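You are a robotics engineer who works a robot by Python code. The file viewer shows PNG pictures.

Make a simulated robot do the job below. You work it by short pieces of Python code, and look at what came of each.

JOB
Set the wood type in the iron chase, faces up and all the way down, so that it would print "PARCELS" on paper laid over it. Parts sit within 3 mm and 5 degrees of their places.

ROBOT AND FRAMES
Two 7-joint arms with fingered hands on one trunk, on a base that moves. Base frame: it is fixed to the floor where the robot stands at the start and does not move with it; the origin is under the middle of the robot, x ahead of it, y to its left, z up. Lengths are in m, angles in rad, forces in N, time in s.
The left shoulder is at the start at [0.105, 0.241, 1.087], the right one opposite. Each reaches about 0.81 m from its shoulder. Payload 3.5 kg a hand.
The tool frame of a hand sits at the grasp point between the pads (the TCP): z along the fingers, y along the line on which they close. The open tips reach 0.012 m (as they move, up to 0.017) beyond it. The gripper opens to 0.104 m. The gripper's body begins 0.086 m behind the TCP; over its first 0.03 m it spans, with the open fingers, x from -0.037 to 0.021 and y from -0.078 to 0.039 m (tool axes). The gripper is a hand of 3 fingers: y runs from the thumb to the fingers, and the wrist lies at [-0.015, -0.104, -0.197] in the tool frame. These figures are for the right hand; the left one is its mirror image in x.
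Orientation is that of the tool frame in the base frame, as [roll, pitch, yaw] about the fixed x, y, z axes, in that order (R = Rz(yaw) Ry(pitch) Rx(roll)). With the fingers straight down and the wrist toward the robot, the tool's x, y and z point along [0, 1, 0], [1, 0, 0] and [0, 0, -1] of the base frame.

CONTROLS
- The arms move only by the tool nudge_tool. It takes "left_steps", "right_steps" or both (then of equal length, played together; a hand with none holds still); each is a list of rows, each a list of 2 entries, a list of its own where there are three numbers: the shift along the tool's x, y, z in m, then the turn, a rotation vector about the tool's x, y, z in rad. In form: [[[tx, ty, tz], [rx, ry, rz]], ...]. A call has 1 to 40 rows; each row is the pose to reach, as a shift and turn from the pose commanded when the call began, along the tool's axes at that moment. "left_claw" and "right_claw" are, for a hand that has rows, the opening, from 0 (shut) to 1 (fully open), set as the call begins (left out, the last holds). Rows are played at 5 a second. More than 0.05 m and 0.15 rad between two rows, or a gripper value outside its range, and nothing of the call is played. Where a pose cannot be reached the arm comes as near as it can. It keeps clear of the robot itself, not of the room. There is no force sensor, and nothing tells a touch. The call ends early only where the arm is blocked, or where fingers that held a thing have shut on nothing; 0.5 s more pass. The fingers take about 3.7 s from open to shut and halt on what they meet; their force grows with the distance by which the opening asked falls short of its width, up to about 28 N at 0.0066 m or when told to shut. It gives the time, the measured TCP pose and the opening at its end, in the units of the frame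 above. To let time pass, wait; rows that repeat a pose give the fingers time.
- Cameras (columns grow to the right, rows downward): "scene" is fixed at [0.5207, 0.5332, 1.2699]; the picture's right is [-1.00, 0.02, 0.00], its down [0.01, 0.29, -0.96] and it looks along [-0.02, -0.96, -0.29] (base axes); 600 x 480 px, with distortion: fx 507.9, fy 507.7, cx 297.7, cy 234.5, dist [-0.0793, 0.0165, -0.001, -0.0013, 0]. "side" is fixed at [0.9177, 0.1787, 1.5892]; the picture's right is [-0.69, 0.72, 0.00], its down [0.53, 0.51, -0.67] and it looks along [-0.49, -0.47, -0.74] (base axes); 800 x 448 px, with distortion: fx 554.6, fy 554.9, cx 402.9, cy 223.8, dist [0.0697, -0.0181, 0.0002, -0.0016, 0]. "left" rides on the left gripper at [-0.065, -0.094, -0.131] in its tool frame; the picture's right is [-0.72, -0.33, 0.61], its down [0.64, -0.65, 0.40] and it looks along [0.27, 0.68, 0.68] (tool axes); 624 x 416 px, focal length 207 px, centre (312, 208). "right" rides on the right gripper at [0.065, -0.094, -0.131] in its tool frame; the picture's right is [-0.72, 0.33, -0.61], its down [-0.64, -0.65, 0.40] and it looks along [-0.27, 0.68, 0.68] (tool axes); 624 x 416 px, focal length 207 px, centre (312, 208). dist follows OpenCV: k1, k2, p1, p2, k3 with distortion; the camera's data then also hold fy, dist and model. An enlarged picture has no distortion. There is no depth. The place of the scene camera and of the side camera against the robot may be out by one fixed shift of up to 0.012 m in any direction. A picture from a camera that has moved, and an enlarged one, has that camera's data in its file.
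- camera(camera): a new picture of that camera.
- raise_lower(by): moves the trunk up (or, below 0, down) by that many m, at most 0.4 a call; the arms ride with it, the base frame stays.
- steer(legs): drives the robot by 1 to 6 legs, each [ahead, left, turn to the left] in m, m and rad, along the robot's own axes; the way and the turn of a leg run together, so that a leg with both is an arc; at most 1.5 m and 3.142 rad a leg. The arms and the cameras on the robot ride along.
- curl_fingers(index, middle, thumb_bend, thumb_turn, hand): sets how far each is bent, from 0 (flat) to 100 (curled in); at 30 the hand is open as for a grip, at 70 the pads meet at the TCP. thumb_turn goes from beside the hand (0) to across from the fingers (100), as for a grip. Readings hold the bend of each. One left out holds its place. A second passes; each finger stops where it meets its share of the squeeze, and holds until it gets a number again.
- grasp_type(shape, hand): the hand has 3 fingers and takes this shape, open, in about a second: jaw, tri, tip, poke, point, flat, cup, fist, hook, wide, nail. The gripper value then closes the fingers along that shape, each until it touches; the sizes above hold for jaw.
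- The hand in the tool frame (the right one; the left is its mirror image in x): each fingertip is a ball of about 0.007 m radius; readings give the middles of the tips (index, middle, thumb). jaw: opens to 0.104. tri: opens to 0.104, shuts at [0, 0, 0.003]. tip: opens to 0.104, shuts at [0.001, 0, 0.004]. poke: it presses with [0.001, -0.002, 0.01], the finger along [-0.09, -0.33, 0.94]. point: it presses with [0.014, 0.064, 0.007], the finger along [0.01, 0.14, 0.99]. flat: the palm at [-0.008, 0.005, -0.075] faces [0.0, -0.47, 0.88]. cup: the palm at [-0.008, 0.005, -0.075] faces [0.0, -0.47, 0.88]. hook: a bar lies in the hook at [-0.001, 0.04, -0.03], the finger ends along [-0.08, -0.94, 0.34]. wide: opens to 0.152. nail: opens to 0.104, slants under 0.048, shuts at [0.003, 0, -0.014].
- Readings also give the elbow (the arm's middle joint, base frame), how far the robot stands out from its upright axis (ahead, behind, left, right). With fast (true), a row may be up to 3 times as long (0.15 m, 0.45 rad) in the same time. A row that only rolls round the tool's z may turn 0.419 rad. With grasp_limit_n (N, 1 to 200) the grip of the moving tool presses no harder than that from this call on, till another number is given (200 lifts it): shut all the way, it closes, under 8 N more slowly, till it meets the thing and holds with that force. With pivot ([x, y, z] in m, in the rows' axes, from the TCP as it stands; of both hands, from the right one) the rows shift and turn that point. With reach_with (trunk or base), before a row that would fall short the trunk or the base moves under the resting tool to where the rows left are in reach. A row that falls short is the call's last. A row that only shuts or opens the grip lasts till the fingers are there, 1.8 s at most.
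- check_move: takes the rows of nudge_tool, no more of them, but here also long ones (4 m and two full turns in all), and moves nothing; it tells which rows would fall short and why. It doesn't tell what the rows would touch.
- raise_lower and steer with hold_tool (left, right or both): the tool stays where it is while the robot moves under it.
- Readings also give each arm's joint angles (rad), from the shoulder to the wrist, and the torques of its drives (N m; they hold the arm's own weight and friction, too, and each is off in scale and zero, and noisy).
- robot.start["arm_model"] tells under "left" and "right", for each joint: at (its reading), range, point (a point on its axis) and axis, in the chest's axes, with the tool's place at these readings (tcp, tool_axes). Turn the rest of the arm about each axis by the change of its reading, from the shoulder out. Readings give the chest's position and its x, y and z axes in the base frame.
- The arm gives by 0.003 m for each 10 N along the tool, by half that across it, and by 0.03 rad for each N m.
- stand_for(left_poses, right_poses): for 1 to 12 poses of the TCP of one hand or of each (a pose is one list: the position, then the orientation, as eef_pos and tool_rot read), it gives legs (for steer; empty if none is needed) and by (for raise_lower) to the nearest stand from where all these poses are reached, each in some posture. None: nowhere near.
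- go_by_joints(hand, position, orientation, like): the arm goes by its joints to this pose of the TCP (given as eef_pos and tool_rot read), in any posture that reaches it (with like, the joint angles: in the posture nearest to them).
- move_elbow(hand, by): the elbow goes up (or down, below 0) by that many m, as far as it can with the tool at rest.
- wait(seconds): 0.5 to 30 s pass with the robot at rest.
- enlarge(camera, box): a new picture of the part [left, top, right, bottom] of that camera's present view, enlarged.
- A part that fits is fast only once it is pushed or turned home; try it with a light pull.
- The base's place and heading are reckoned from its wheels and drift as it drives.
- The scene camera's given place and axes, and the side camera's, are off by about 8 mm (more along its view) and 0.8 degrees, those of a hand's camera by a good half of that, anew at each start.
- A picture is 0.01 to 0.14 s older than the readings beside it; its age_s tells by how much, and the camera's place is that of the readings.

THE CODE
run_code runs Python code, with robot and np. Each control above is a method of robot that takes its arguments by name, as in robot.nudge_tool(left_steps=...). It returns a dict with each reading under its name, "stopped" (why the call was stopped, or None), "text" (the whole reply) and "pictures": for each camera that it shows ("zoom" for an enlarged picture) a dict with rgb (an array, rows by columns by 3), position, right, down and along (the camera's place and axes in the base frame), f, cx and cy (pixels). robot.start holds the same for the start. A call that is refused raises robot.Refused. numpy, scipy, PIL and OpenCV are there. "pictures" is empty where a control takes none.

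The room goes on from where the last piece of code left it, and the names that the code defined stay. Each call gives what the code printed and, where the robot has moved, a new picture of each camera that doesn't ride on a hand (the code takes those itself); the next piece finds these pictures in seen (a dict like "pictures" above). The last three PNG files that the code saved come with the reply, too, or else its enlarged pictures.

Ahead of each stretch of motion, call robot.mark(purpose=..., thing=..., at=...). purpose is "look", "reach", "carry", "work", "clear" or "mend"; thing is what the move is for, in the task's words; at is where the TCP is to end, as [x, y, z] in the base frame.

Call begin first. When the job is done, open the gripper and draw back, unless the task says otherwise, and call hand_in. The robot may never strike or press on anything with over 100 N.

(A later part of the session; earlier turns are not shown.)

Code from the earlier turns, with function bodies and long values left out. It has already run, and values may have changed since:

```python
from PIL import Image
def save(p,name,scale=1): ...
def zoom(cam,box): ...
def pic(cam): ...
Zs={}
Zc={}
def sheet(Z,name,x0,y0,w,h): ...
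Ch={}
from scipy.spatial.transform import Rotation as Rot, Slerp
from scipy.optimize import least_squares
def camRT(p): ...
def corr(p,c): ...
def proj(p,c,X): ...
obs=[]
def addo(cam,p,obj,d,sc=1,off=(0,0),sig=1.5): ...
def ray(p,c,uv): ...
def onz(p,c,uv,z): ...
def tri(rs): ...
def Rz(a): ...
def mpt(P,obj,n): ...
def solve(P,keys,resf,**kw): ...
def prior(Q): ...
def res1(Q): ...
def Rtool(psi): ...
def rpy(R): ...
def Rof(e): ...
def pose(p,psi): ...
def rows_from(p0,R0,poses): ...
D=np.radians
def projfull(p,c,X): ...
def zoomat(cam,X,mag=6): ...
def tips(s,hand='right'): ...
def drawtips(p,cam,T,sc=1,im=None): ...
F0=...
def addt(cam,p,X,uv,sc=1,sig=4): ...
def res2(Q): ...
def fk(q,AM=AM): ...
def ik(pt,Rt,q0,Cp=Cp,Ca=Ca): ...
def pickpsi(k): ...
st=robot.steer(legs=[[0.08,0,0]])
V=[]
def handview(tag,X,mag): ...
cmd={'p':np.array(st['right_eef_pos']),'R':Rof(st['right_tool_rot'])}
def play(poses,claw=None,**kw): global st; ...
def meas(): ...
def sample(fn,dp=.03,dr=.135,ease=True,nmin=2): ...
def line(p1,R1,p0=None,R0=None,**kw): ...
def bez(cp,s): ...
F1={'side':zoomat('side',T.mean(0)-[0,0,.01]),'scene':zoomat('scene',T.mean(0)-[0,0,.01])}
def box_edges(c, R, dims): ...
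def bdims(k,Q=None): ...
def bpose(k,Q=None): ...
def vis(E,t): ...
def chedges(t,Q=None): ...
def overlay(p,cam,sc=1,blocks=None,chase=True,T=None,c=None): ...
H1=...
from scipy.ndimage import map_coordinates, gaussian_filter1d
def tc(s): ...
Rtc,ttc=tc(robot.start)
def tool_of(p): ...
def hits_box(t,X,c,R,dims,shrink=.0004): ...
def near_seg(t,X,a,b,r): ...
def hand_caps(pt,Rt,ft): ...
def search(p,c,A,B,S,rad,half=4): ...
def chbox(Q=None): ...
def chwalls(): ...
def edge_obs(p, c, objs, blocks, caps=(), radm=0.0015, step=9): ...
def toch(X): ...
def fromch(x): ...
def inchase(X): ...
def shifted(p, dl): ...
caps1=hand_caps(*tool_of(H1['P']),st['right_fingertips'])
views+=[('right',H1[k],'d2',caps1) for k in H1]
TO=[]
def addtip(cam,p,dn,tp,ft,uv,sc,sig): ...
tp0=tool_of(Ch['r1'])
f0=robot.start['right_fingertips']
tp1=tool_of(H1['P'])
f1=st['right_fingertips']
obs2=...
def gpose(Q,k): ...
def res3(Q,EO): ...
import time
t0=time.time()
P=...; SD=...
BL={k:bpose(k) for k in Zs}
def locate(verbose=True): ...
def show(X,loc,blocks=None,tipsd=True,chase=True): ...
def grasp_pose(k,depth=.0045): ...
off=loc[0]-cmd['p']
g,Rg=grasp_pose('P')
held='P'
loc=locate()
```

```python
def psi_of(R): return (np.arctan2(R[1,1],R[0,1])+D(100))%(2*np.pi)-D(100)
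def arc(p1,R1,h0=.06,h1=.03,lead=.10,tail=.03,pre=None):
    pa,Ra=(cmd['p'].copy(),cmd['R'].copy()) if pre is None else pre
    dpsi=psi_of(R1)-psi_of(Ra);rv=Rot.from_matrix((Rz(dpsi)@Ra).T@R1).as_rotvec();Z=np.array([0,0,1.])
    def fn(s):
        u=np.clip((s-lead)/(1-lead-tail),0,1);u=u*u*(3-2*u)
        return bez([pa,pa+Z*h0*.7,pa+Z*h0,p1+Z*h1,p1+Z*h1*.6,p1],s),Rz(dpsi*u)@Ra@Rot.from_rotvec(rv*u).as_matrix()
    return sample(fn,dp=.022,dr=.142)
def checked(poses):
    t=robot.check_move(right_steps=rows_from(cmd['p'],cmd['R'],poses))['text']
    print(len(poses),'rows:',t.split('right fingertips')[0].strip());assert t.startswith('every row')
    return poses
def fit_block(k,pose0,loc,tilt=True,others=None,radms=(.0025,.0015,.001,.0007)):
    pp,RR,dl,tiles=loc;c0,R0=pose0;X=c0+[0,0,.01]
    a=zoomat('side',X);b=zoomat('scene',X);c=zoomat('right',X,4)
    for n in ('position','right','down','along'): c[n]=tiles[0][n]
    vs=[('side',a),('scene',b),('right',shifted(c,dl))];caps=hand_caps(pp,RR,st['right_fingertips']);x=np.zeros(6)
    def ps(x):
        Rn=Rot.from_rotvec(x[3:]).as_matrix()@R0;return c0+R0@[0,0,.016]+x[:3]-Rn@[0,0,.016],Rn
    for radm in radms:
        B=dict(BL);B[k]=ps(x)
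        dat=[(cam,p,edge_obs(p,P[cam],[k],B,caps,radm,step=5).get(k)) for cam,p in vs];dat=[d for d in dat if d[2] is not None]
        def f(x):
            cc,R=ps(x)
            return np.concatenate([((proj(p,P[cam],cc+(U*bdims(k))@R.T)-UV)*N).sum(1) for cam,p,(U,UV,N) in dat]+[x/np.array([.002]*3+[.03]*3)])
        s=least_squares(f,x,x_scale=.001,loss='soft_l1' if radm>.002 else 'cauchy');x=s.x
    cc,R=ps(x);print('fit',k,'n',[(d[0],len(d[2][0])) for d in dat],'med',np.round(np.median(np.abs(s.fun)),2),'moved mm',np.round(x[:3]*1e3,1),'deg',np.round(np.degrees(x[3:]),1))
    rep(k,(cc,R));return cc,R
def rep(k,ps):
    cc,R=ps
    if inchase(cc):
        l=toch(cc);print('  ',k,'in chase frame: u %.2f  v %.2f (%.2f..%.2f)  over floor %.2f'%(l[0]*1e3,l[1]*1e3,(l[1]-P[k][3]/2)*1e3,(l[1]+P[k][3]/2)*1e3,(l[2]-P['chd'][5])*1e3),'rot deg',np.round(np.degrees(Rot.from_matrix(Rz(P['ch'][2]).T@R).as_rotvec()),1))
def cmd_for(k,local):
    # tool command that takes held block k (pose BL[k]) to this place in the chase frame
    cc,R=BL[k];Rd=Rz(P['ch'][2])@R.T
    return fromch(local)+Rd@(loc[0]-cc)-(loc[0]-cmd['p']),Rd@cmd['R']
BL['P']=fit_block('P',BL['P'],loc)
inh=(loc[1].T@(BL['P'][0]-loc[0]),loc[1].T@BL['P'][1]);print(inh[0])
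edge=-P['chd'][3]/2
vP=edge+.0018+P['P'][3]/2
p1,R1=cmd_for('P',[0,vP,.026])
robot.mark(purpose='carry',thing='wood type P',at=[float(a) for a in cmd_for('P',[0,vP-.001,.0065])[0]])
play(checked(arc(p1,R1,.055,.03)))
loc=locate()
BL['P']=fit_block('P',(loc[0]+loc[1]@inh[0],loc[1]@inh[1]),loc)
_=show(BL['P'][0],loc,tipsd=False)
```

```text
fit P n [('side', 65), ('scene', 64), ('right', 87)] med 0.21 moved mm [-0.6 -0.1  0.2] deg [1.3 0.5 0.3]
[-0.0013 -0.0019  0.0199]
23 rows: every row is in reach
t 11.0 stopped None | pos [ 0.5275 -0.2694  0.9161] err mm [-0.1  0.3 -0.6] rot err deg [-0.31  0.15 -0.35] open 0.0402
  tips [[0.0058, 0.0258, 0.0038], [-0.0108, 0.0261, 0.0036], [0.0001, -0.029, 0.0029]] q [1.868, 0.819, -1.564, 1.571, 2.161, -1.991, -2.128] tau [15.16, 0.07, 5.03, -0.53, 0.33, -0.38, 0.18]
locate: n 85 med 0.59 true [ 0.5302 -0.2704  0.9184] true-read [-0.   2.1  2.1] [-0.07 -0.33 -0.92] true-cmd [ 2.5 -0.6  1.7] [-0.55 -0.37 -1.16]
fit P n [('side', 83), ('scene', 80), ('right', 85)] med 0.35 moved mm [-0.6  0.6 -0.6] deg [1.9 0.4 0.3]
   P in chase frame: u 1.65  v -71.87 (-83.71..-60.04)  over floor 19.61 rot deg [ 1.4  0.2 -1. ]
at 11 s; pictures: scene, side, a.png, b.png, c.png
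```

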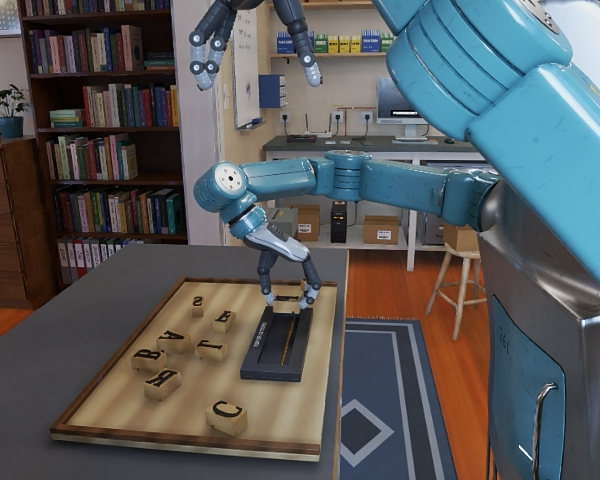

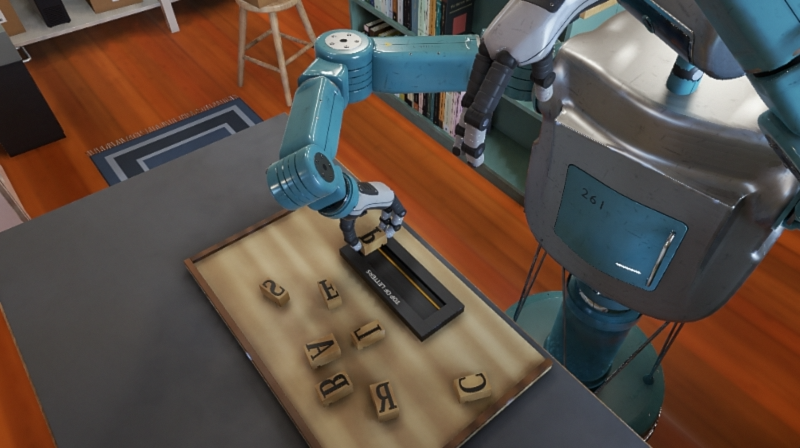

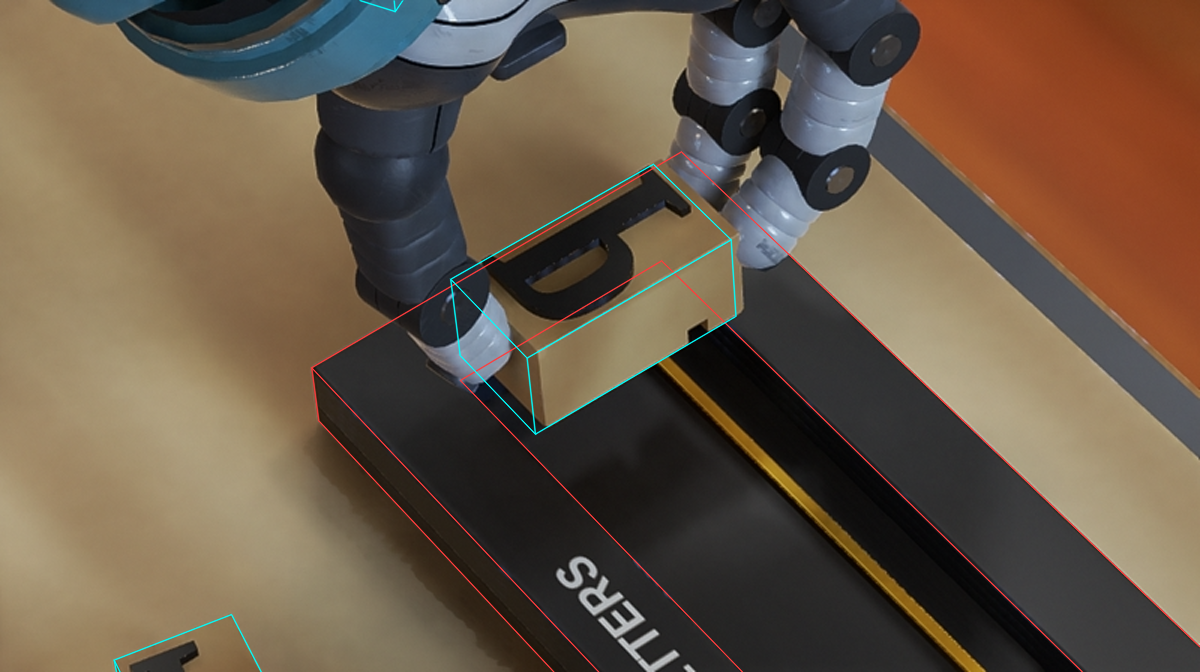

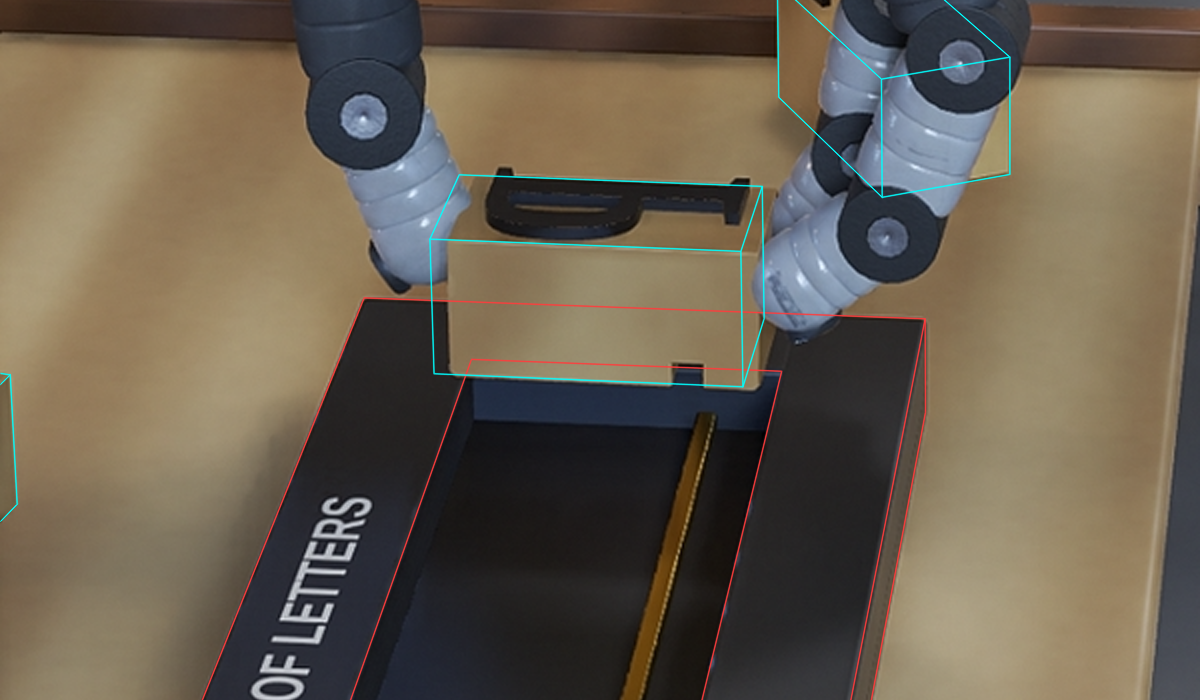

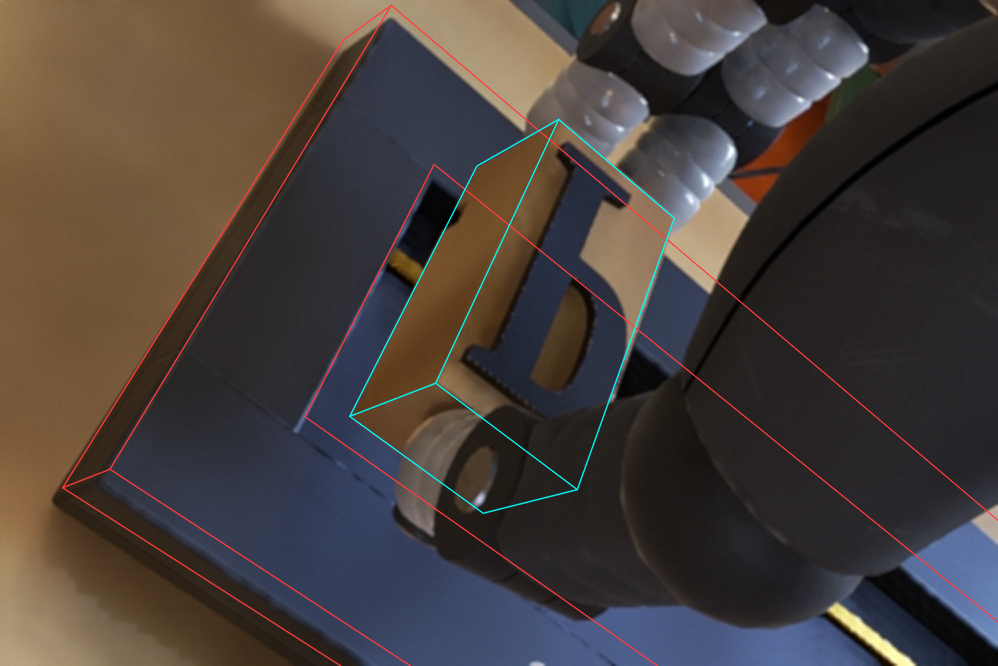

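```python
OFF=np.array([0,0,.0015])
def locate(verbose=True):
    global OFF
    tiles=[zoom('right',[x,y,x+208,y+138.6]) for x in (0,208) for y in (0,138.6,277.3)]
    ref=tiles[-1]
    for t_ in tiles:
        for a in ('position','right','down','along'): t_[a]=ref[a]
    pt,Rt=tool_of(ref);B={k:v for k,v in BL.items() if k!=held};best=None
    d0=np.r_[cmd['p']+OFF-pt,Rot.from_matrix(cmd['R']@Rt.T).as_rotvec()]
    for dl in (d0.copy(),np.r_[meas()[0]-pt,Rot.from_matrix(meas()[1]@Rt.T).as_rotvec()]):
        for radm in (.005,.003,.002,.001,.0008):
            pp=pt+dl[:3];RR=Rot.from_rotvec(dl[3:]).as_matrix()@Rt
            caps=hand_caps(pp,RR,st['right_fingertips'])
            if held: caps.append((pp+RR@[0,-.015,.01],pp+RR@[0,.015,.01],.021))
            eos=[(t_,edge_obs(shifted(t_,dl),P['right'],[k for k in B if radm<.004 and not inchase(B[k][0])]+['ch'],B,caps,radm,step=7)) for t_ in tiles]
            dat=[]
            for t_,eo in eos:
                if not eo: continue
                G={k:(chbox() if k=='ch' else (*B[k],bdims(k))) for k in eo}
                dat.append((t_,np.vstack([G[k][0]+(U*G[k][2])@G[k][1].T for k,(U,_,_) in eo.items()]),np.vstack([e[1] for e in eo.values()]),np.vstack([e[2] for e in eo.values()])))
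            f=lambda d:np.concatenate([((proj(shifted(t_,d),P['right'],X)-UV)*N).sum(1) for t_,X,UV,N in dat]+[(d-d0)/np.array([.006]*3+[.012]*3)]*25)
            s=least_squares(f,dl,x_scale=.001,loss='soft_l1' if radm>.0015 else 'cauchy');dl=s.x
        score=(np.abs(s.fun[:-150])<.8).sum()
        if best is None or score>best[0]: best=(score,dl,s)
    score,dl,s=best
    pp=pt+dl[:3];RR=Rot.from_rotvec(dl[3:]).as_matrix()@Rt
    if verbose: print('locate: good',score,'of',len(s.fun)-150,'true',pp,'true-read',np.round(dl[:3]*1e3,1),np.round(np.degrees(dl[3:]),2),'true-cmd',np.round((pp-cmd['p'])*1e3,1),np.round(np.degrees(Rot.from_matrix(RR@cmd['R'].T).as_rotvec()),2))
    return pp,RR,dl,tiles
def fit_block(k,pose0,loc,cams=('side','scene','right'),radms=(.003,.002,.0012,.0007)):
    pp,RR,dl,tiles=loc;c0,R0=pose0;X=c0+[0,0,.01];vs=[]
    for cam in cams:
        if cam=='right':
            c=zoomat('right',X,4)
            for n in ('position','right','down','along'): c[n]=tiles[0][n]
            vs.append((cam,shifted(c,dl)))
        else: vs.append((cam,zoomat(cam,X)))
    caps=hand_caps(pp,RR,st['right_fingertips']);x=np.zeros(6)
    def ps(x):
        Rn=Rot.from_rotvec(x[3:]).as_matrix()@R0;return c0+R0@[0,0,.016]+x[:3]-Rn@[0,0,.016],Rn
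    for radm in radms:
        B=dict(BL);B[k]=ps(x)
        dat=[(cam,p,edge_obs(p,P[cam],[k],B,caps,radm,step=5).get(k)) for cam,p in vs];dat=[d for d in dat if d[2] is not None]
        def f(x):
            cc,R=ps(x)
            return np.concatenate([((proj(p,P[cam],cc+(U*bdims(k))@R.T)-UV)*N).sum(1) for cam,p,(U,UV,N) in dat]+[x/np.array([.002]*3+[.03]*3)])
        s=least_squares(f,x,x_scale=.001,loss='soft_l1' if radm>.0015 else 'cauchy');x=s.x
    cc,R=ps(x);print('fit',k,'n',[(d[0],len(d[2][0])) for d in dat],'med',np.round(np.median(np.abs(s.fun)),2),'moved mm',np.round(x[:3]*1e3,1),'deg',np.round(np.degrees(x[3:]),1))
    rep(k,(cc,R));return cc,R
loc=locate()
g0=(loc[0]+loc[1]@inh[0],loc[1]@inh[1]);rep('P',g0)
fit_block('P',g0,loc,('side','scene'));fit_block('P',g0,loc,('right',))
BL['P']=fit_block('P',g0,loc)
_=show(BL['P'][0],loc,tipsd=False)
```

```text
locate: good 191 of 213 true [ 0.5272 -0.2699  0.9171] true-read [-3.   2.5  0.8] [-0.02  0.28  0.19] true-cmd [-0.4 -0.2  0.3] [-0.5   0.25 -0.05]
   P in chase frame: u -0.71  v -72.78 (-84.62..-60.94)  over floor 18.81 rot deg [-0.4  0.2 -0.2]
fit P n [('side', 103), ('scene', 98)] med 0.29 moved mm [0.1 0.  0.5] deg [ 2.4 -0.7 -0.2]
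   P in chase frame: u -0.47  v -72.07 (-83.91..-60.24)  over floor 19.31 rot deg [ 2.  -0.2 -0.3]
fit P n [('right', 91)] med 0.28 moved mm [ 0.1 -0.1  0.8] deg [ 1.7 -0.5 -0.1]
   P in chase frame: u -0.58  v -72.36 (-84.19..-60.52)  over floor 19.59 rot deg [ 1.3 -0.1 -0.3]
fit P n [('side', 103), ('scene', 97), ('right', 90)] med 0.41 moved mm [0.1 0.  0.5] deg [ 1.9 -0.7 -0.2]
   P in chase frame: u -0.53  v -72.20 (-84.03..-60.36)  over floor 19.36 rot deg [ 1.6 -0.2 -0.4]
at 11 s; pictures: a.png, b.png, c.png
```

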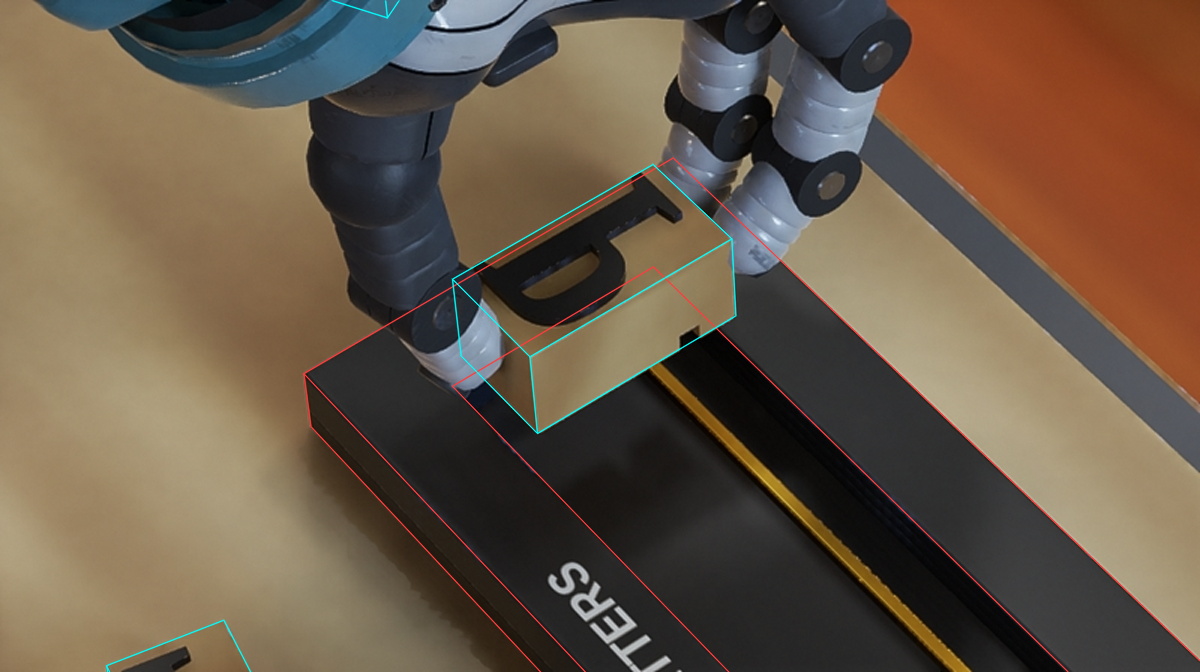

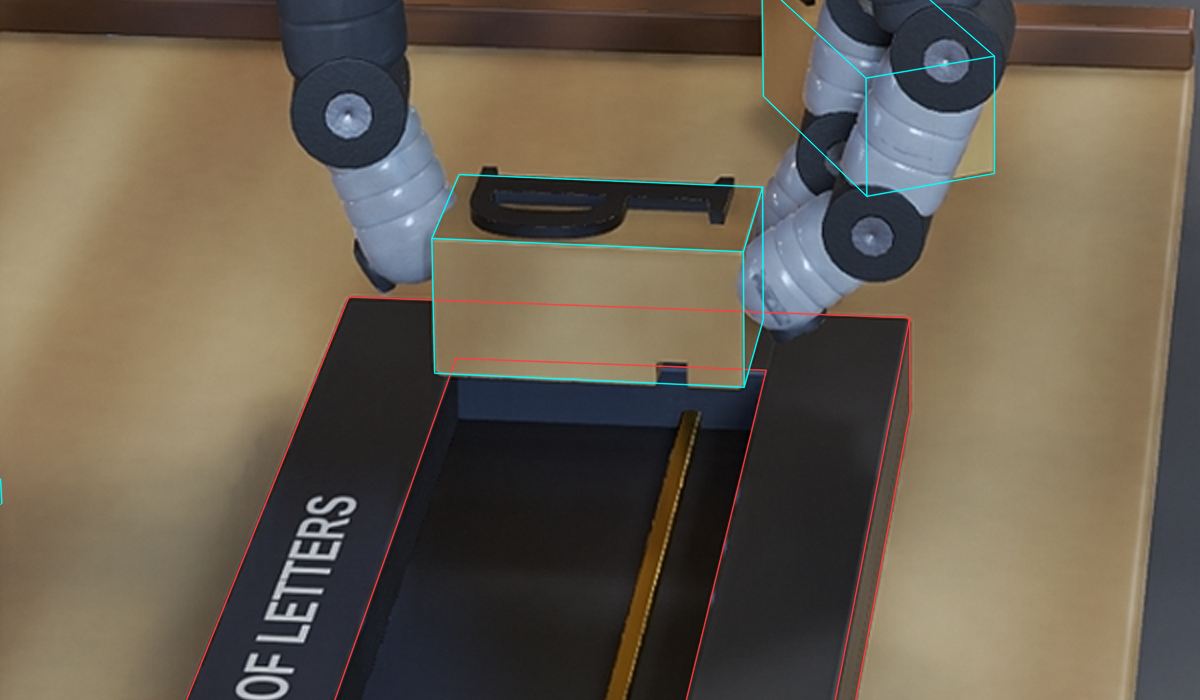

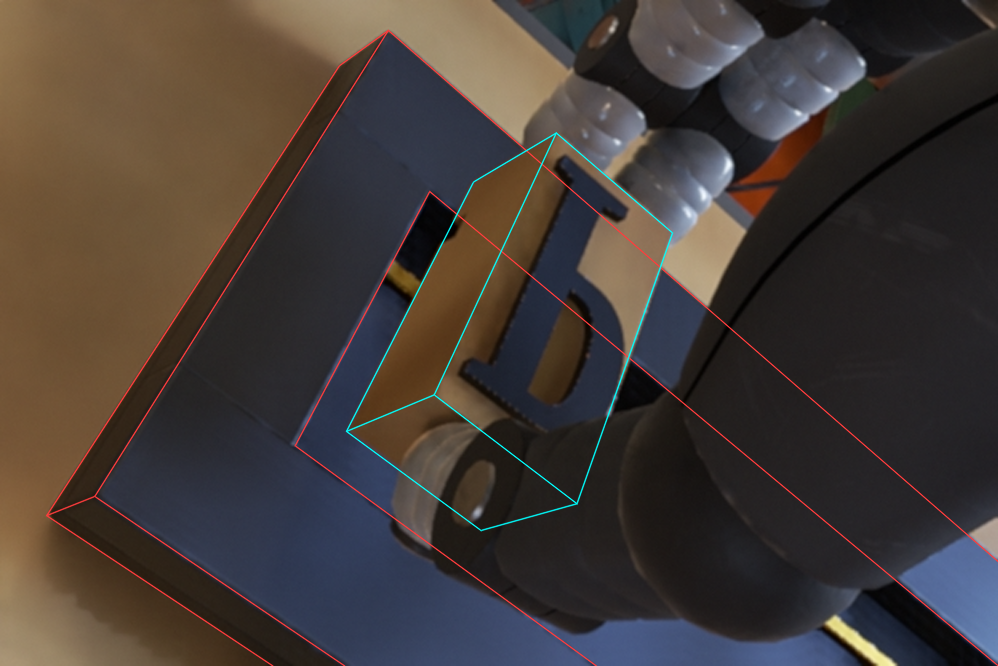

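```python
hf=P['chd'][5]
def inhand(k): return (loc[1].T@(BL[k][0]-loc[0]),loc[1].T@BL[k][1])
def insert(k,v_in,v_end,h_end=.0022):
    global loc,inh
    inh=inhand(k);h0=toch(BL[k][0])[2]-hf
    hs=list(np.linspace(h0,.013,max(2,int(round((h0-.013)/.005)))+1)[1:])+[.0095,.006,.0035,h_end]
    vs=[v_in]*(len(hs)-2)+[(v_in+v_end)/2,v_end]
    play([cmd_for(k,[0,v,hf+h]) for v,h in zip(vs,hs)])
    loc=locate()
    BL[k]=fit_block(k,(loc[0]+loc[1]@inh[0],loc[1]@inh[1]),loc,radms=(.002,.0012,.0007))
insert('P',edge+.0016+P['P'][3]/2,edge+.0006+P['P'][3]/2)
_=show(BL['P'][0],loc,tipsd=False,chase=False)
```

```text
t 12.7 stopped None | pos [ 0.5288 -0.271   0.8995] err mm [ 0.7 -0.3 -0.1] rot err deg [-0.18  0.03 -0.19] open 0.0402
  tips [[0.0058, 0.0258, 0.0038], [-0.011, 0.0271, 0.0041], [0.0001, -0.029, 0.0029]] q [1.99, 0.787, -1.808, 1.555, 2.208, -1.885, -2.21] tau [14.94, -1.2, 4.59, -1.34, 0.12, -0.3, 0.1]
locate: good 169 of 188 true [ 0.5285 -0.2711  0.9007] true-read [-1.2  0.7  1.4] [0.18 0.01 0.2 ] true-cmd [ 0.4 -0.4  1. ] [-0.3   0.2  -0.14]
fit P n [('side', 92), ('scene', 88), ('right', 52)] med 0.28 moved mm [-0.3  0.2 -0.1] deg [ 0.6  0.1 -0. ]
   P in chase frame: u 0.42  v -73.29 (-85.12..-61.45)  over floor 2.75 rot deg [ 0.8  0.2 -0.1]
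at 13 s; pictures: scene, side, a.png, b.png, c.png
```

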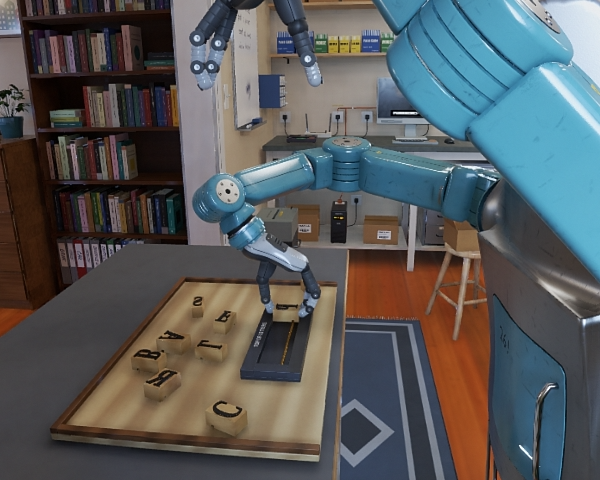

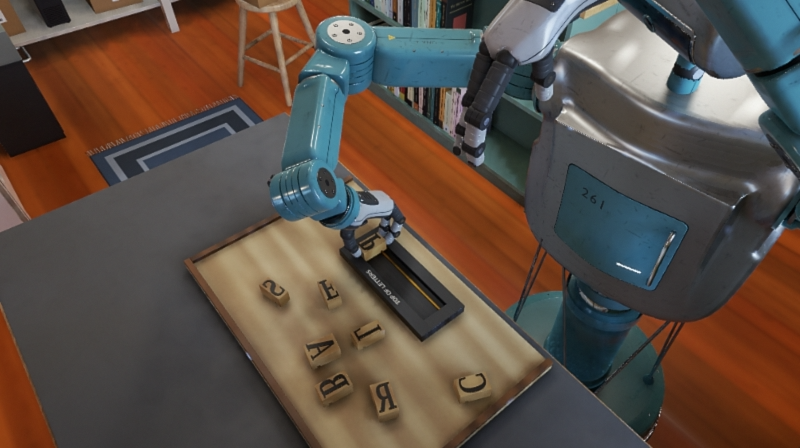

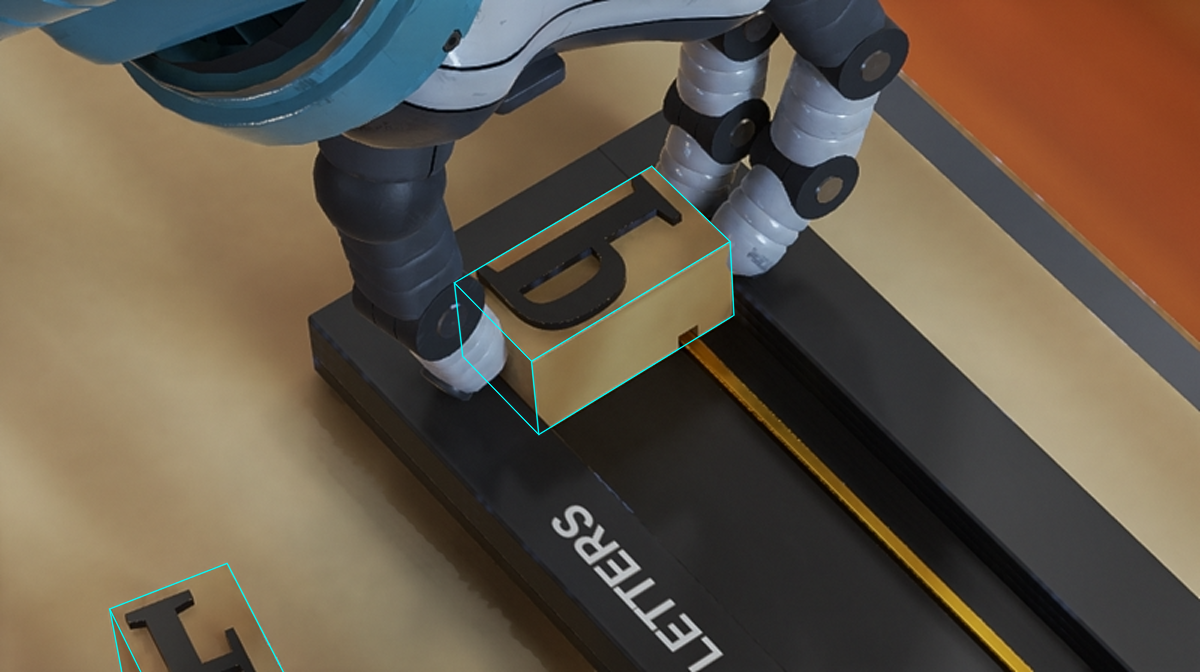

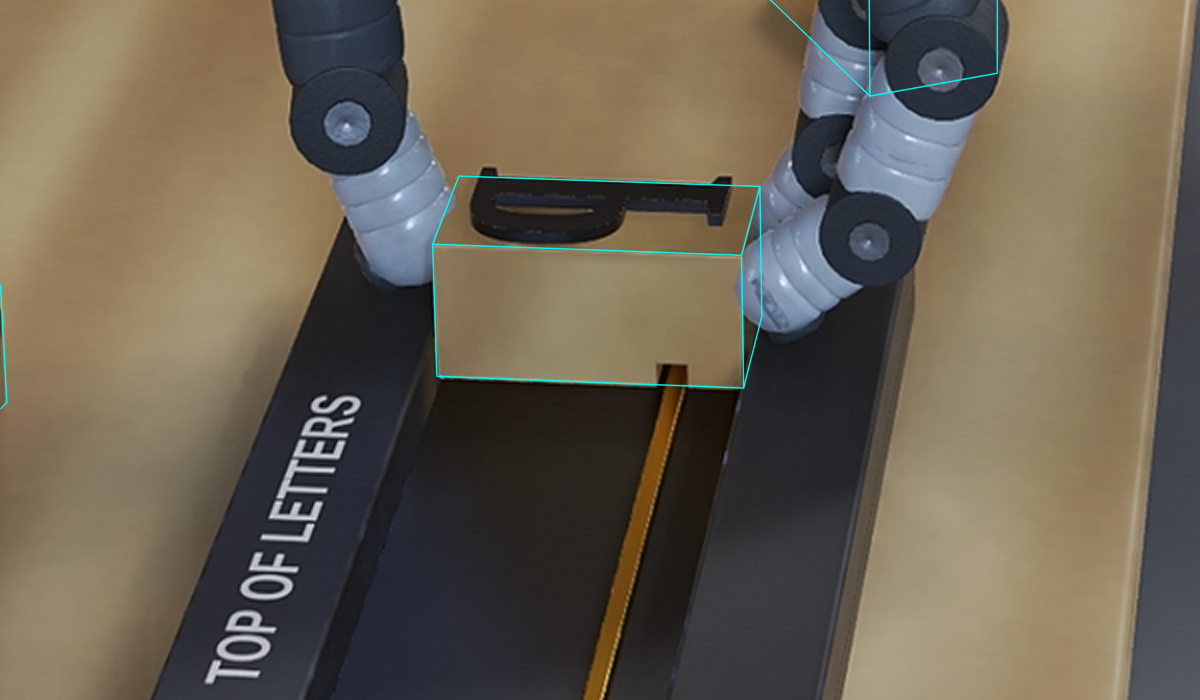

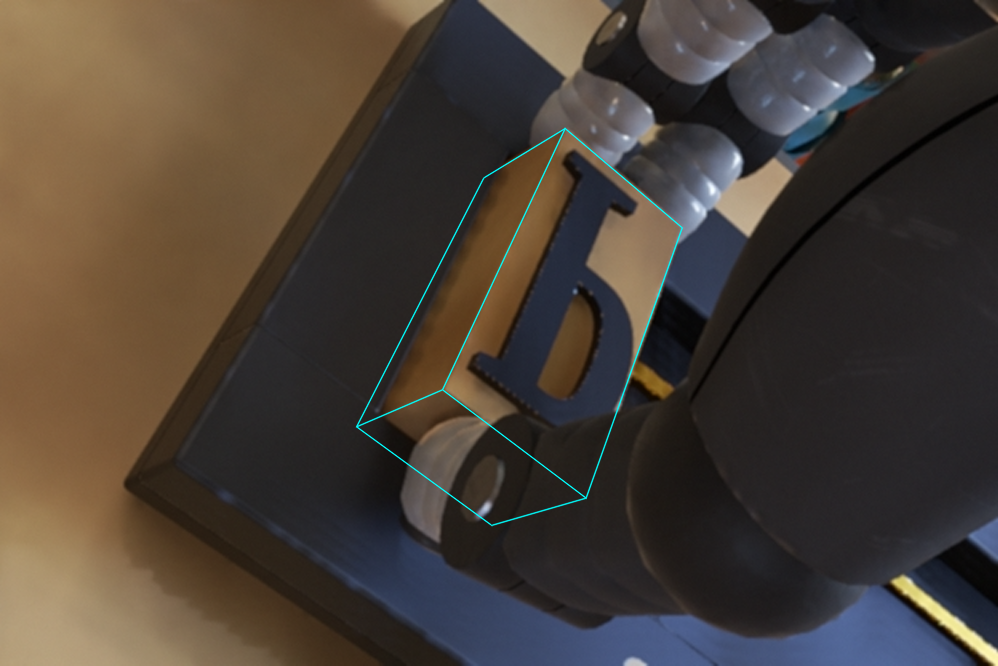

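```python
def release(k,claw=.5):
    global held,loc
    robot.mark(purpose='clear',thing='wood type '+k,at=[float(a) for a in cmd['p']])
    play([(cmd['p'],cmd['R'])],claw=claw)
    l=toch(BL[k][0]);BL[k]=(fromch([l[0],l[1],hf]),Rz(P['ch'][2]))
    loc=locate();held=None
    BL[k]=fit_block(k,BL[k],loc,radms=(.002,.0012,.0007))
release('P')
_=show(BL['P'][0],loc,tipsd=False,chase=False)
```

```text
t 14.0 stopped None | pos [ 0.5282 -0.2707  0.8995] err mm [ 0.1 -0.  -0.1] rot err deg [-0.18  0.03 -0.19] open 0.0519
  tips [[0.0052, 0.0327, 0.004], [-0.011, 0.0327, 0.0039], [-0.0001, -0.0338, 0.0027]] q [1.99, 0.787, -1.806, 1.555, 2.208, -1.887, -2.21] tau [15.13, -0.75, 4.66, -0.73, 0.28, -0.45, 0.12]
locate: good 179 of 196 true [ 0.5291 -0.271   0.9007] true-read [-1.3  0.7  1.4] [0.19 0.02 0.19] true-cmd [ 0.9 -0.3  1.1] [-0.3   0.18 -0.14]
fit P n [('side', 113), ('scene', 103), ('right', 78)] med 0.26 moved mm [-0.  -0.2  0.5] deg [ 0.8  0.2 -0.2]
   P in chase frame: u 0.32  v -73.27 (-85.10..-61.43)  over floor 0.54 rot deg [ 0.7  0.3 -0.2]
at 14 s; pictures: scene, side, a.png, b.png, c.png
```

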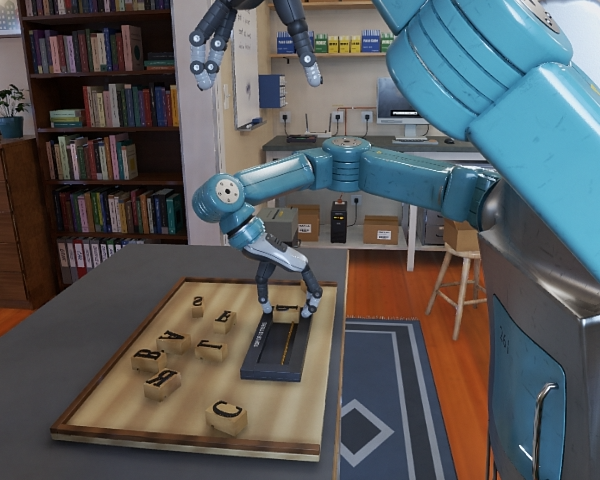

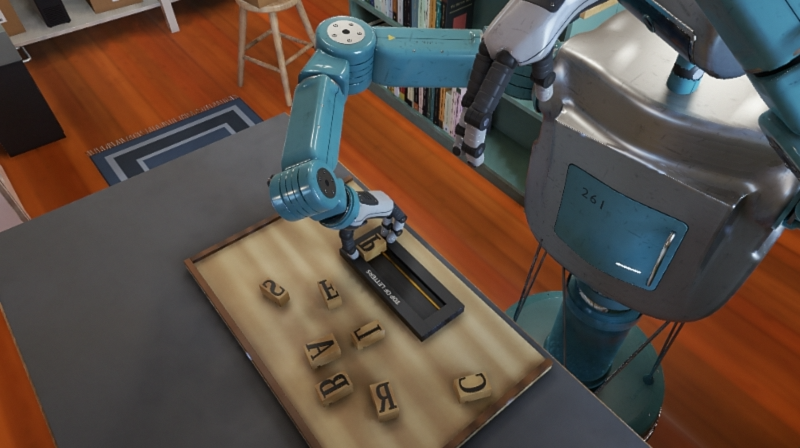

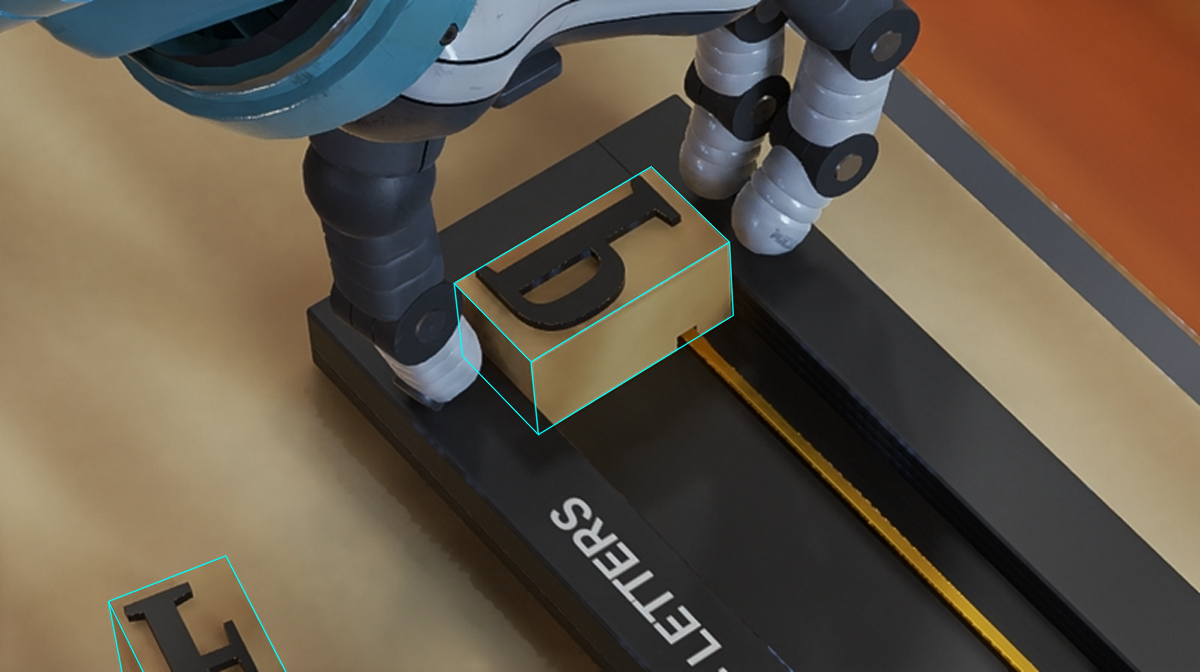

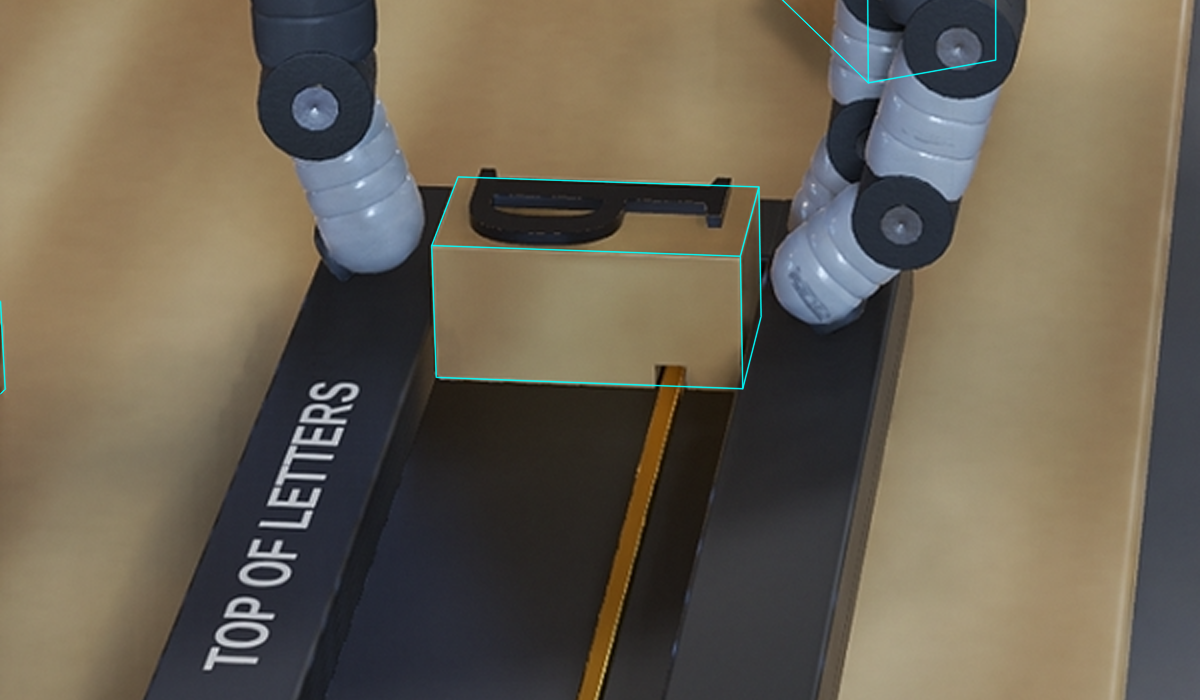

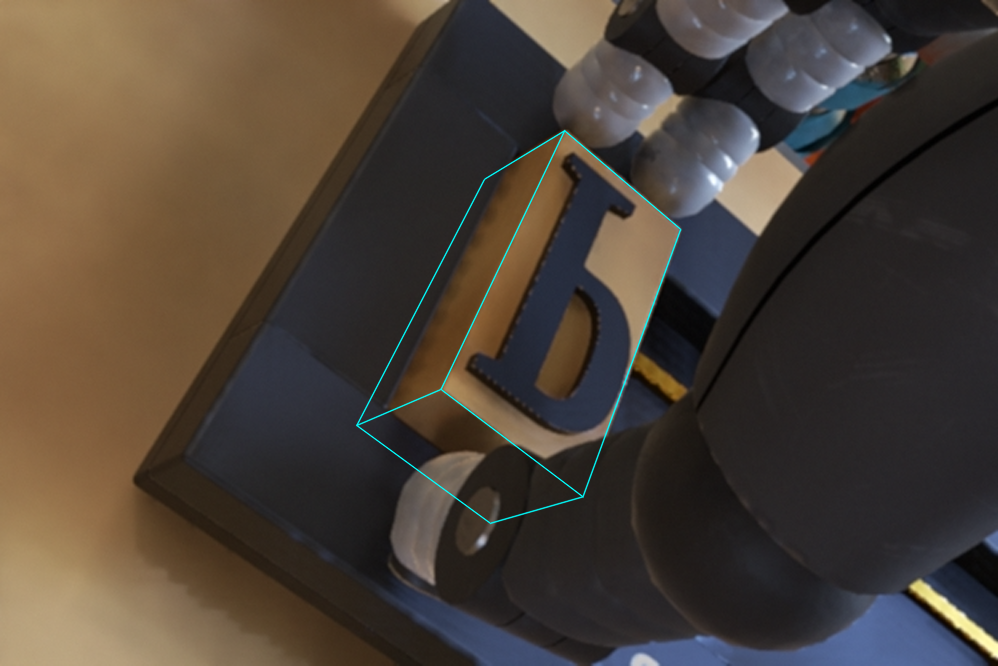

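```python
def grasp_pose(k,depth=.0042):
    c,R=BL[k];psi=(np.arctan2(R[1,0],R[0,0])+np.pi+D(90))%(2*np.pi)-D(90);Rt=Rtool(psi)
    return np.r_[c[:2],P['z0'][0]]+[0,0,P['bd'][1]-depth]-Rt@[-.0022,-.0008,.0038],Rt
def goto_block(k,claw=None):
    global loc
    g,Rg=grasp_pose(k)
    robot.mark(purpose='reach',thing='wood type '+k,at=[float(a) for a in g])
    play(checked(arc(g+[0,0,.026]-OFF,Rg,.055,.025)),claw=claw)
    loc=locate();print('want',g)
goto_block('A')
_=show(BL['A'][0]+[0,0,.02],loc)
```

```text
27 rows: right hand would fall short: row 25 (row 25: the arm is stretched; short by 0.005 m and 4.032 rad; another posture of the arm reaches the last pose; with reach_with the robot looks for a place from which the rows are in reach)
Traceback (most recent call last):
  File "code20", line 11, in <module>
    goto_block('A')
    ~~~~~~~~~~^^^^^
  File "code20", line 9, in goto_block
    play(checked(arc(g+[0,0,.026]-OFF,Rg,.055,.025)),claw=claw)
         ~~~~~~~^^^^^^^^^^^^^^^^^^^^^^^^^^^^^^^^^^^^
  File "code16", line 12, in checked
    print(len(poses),'rows:',t.split('right fingertips')[0].strip());assert t.startswith('every row')
                                                                            ~~~~~~~~~~~~^^^^^^^^^^^^^
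AssertionError
at 14 s; pictures: scene, side
```

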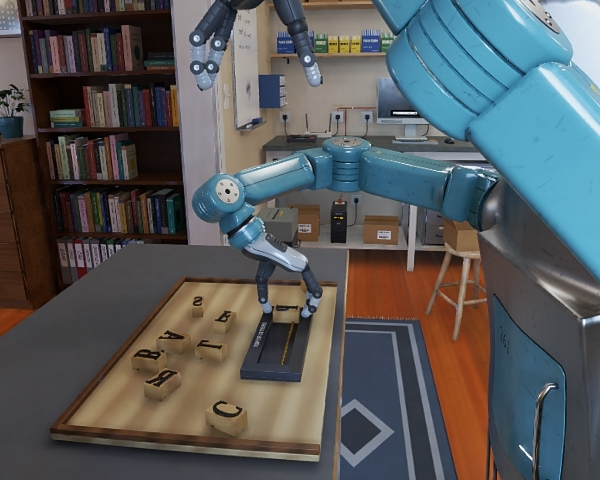

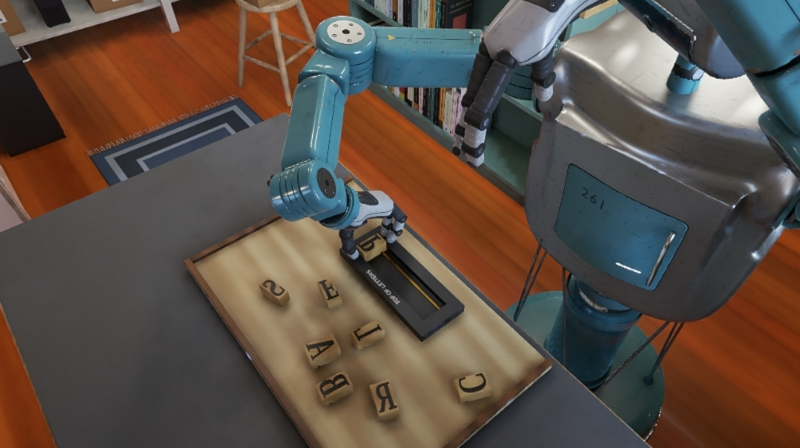

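```python
def rows_from(p0,R0,poses):
    out=[];prev=np.zeros(3)
    for p,R in poses:
        rv=Rot.from_matrix(R0.T@R).as_rotvec();n=np.linalg.norm(rv)
        if n>1e-6:
            alt=rv*(1-2*np.pi/n)
            if np.linalg.norm(alt-prev)<np.linalg.norm(rv-prev): rv=alt
        prev=rv;out.append([[float(a) for a in R0.T@(np.array(p)-p0)],[float(a) for a in rv]])
    return out
goto_block('A')
_=show(BL['A'][0]+[0,0,.02],loc)
```

```text
27 rows: every row is in reach
t 19.9 stopped None | pos [ 0.7101 -0.1851  0.9186] err mm [ 1.2 -1.4  1. ] rot err deg [ 0.08  0.07 -0.16] open 0.0519
  tips [[0.0052, 0.0327, 0.004], [-0.011, 0.0327, 0.0039], [-0.0001, -0.0338, 0.0027]] q [2.306, 0.508, -2.175, 1.679, 1.29, -1.119, 1.578] tau [17.31, -1.02, 4.61, -2.77, -0.43, -0.05, 0.19]
locate: good 362 of 455 true [ 0.7096 -0.1852  0.9184] true-read [ 0.2 -0.7  1.5] [ 0.05 -0.08  0.23] true-cmd [ 0.6 -1.6  0.8] [ 0.22 -0.09  0.05]
want [ 0.7089 -0.1837  0.8931]
at 20 s; pictures: scene, side, a.png, b.png, c.png
```

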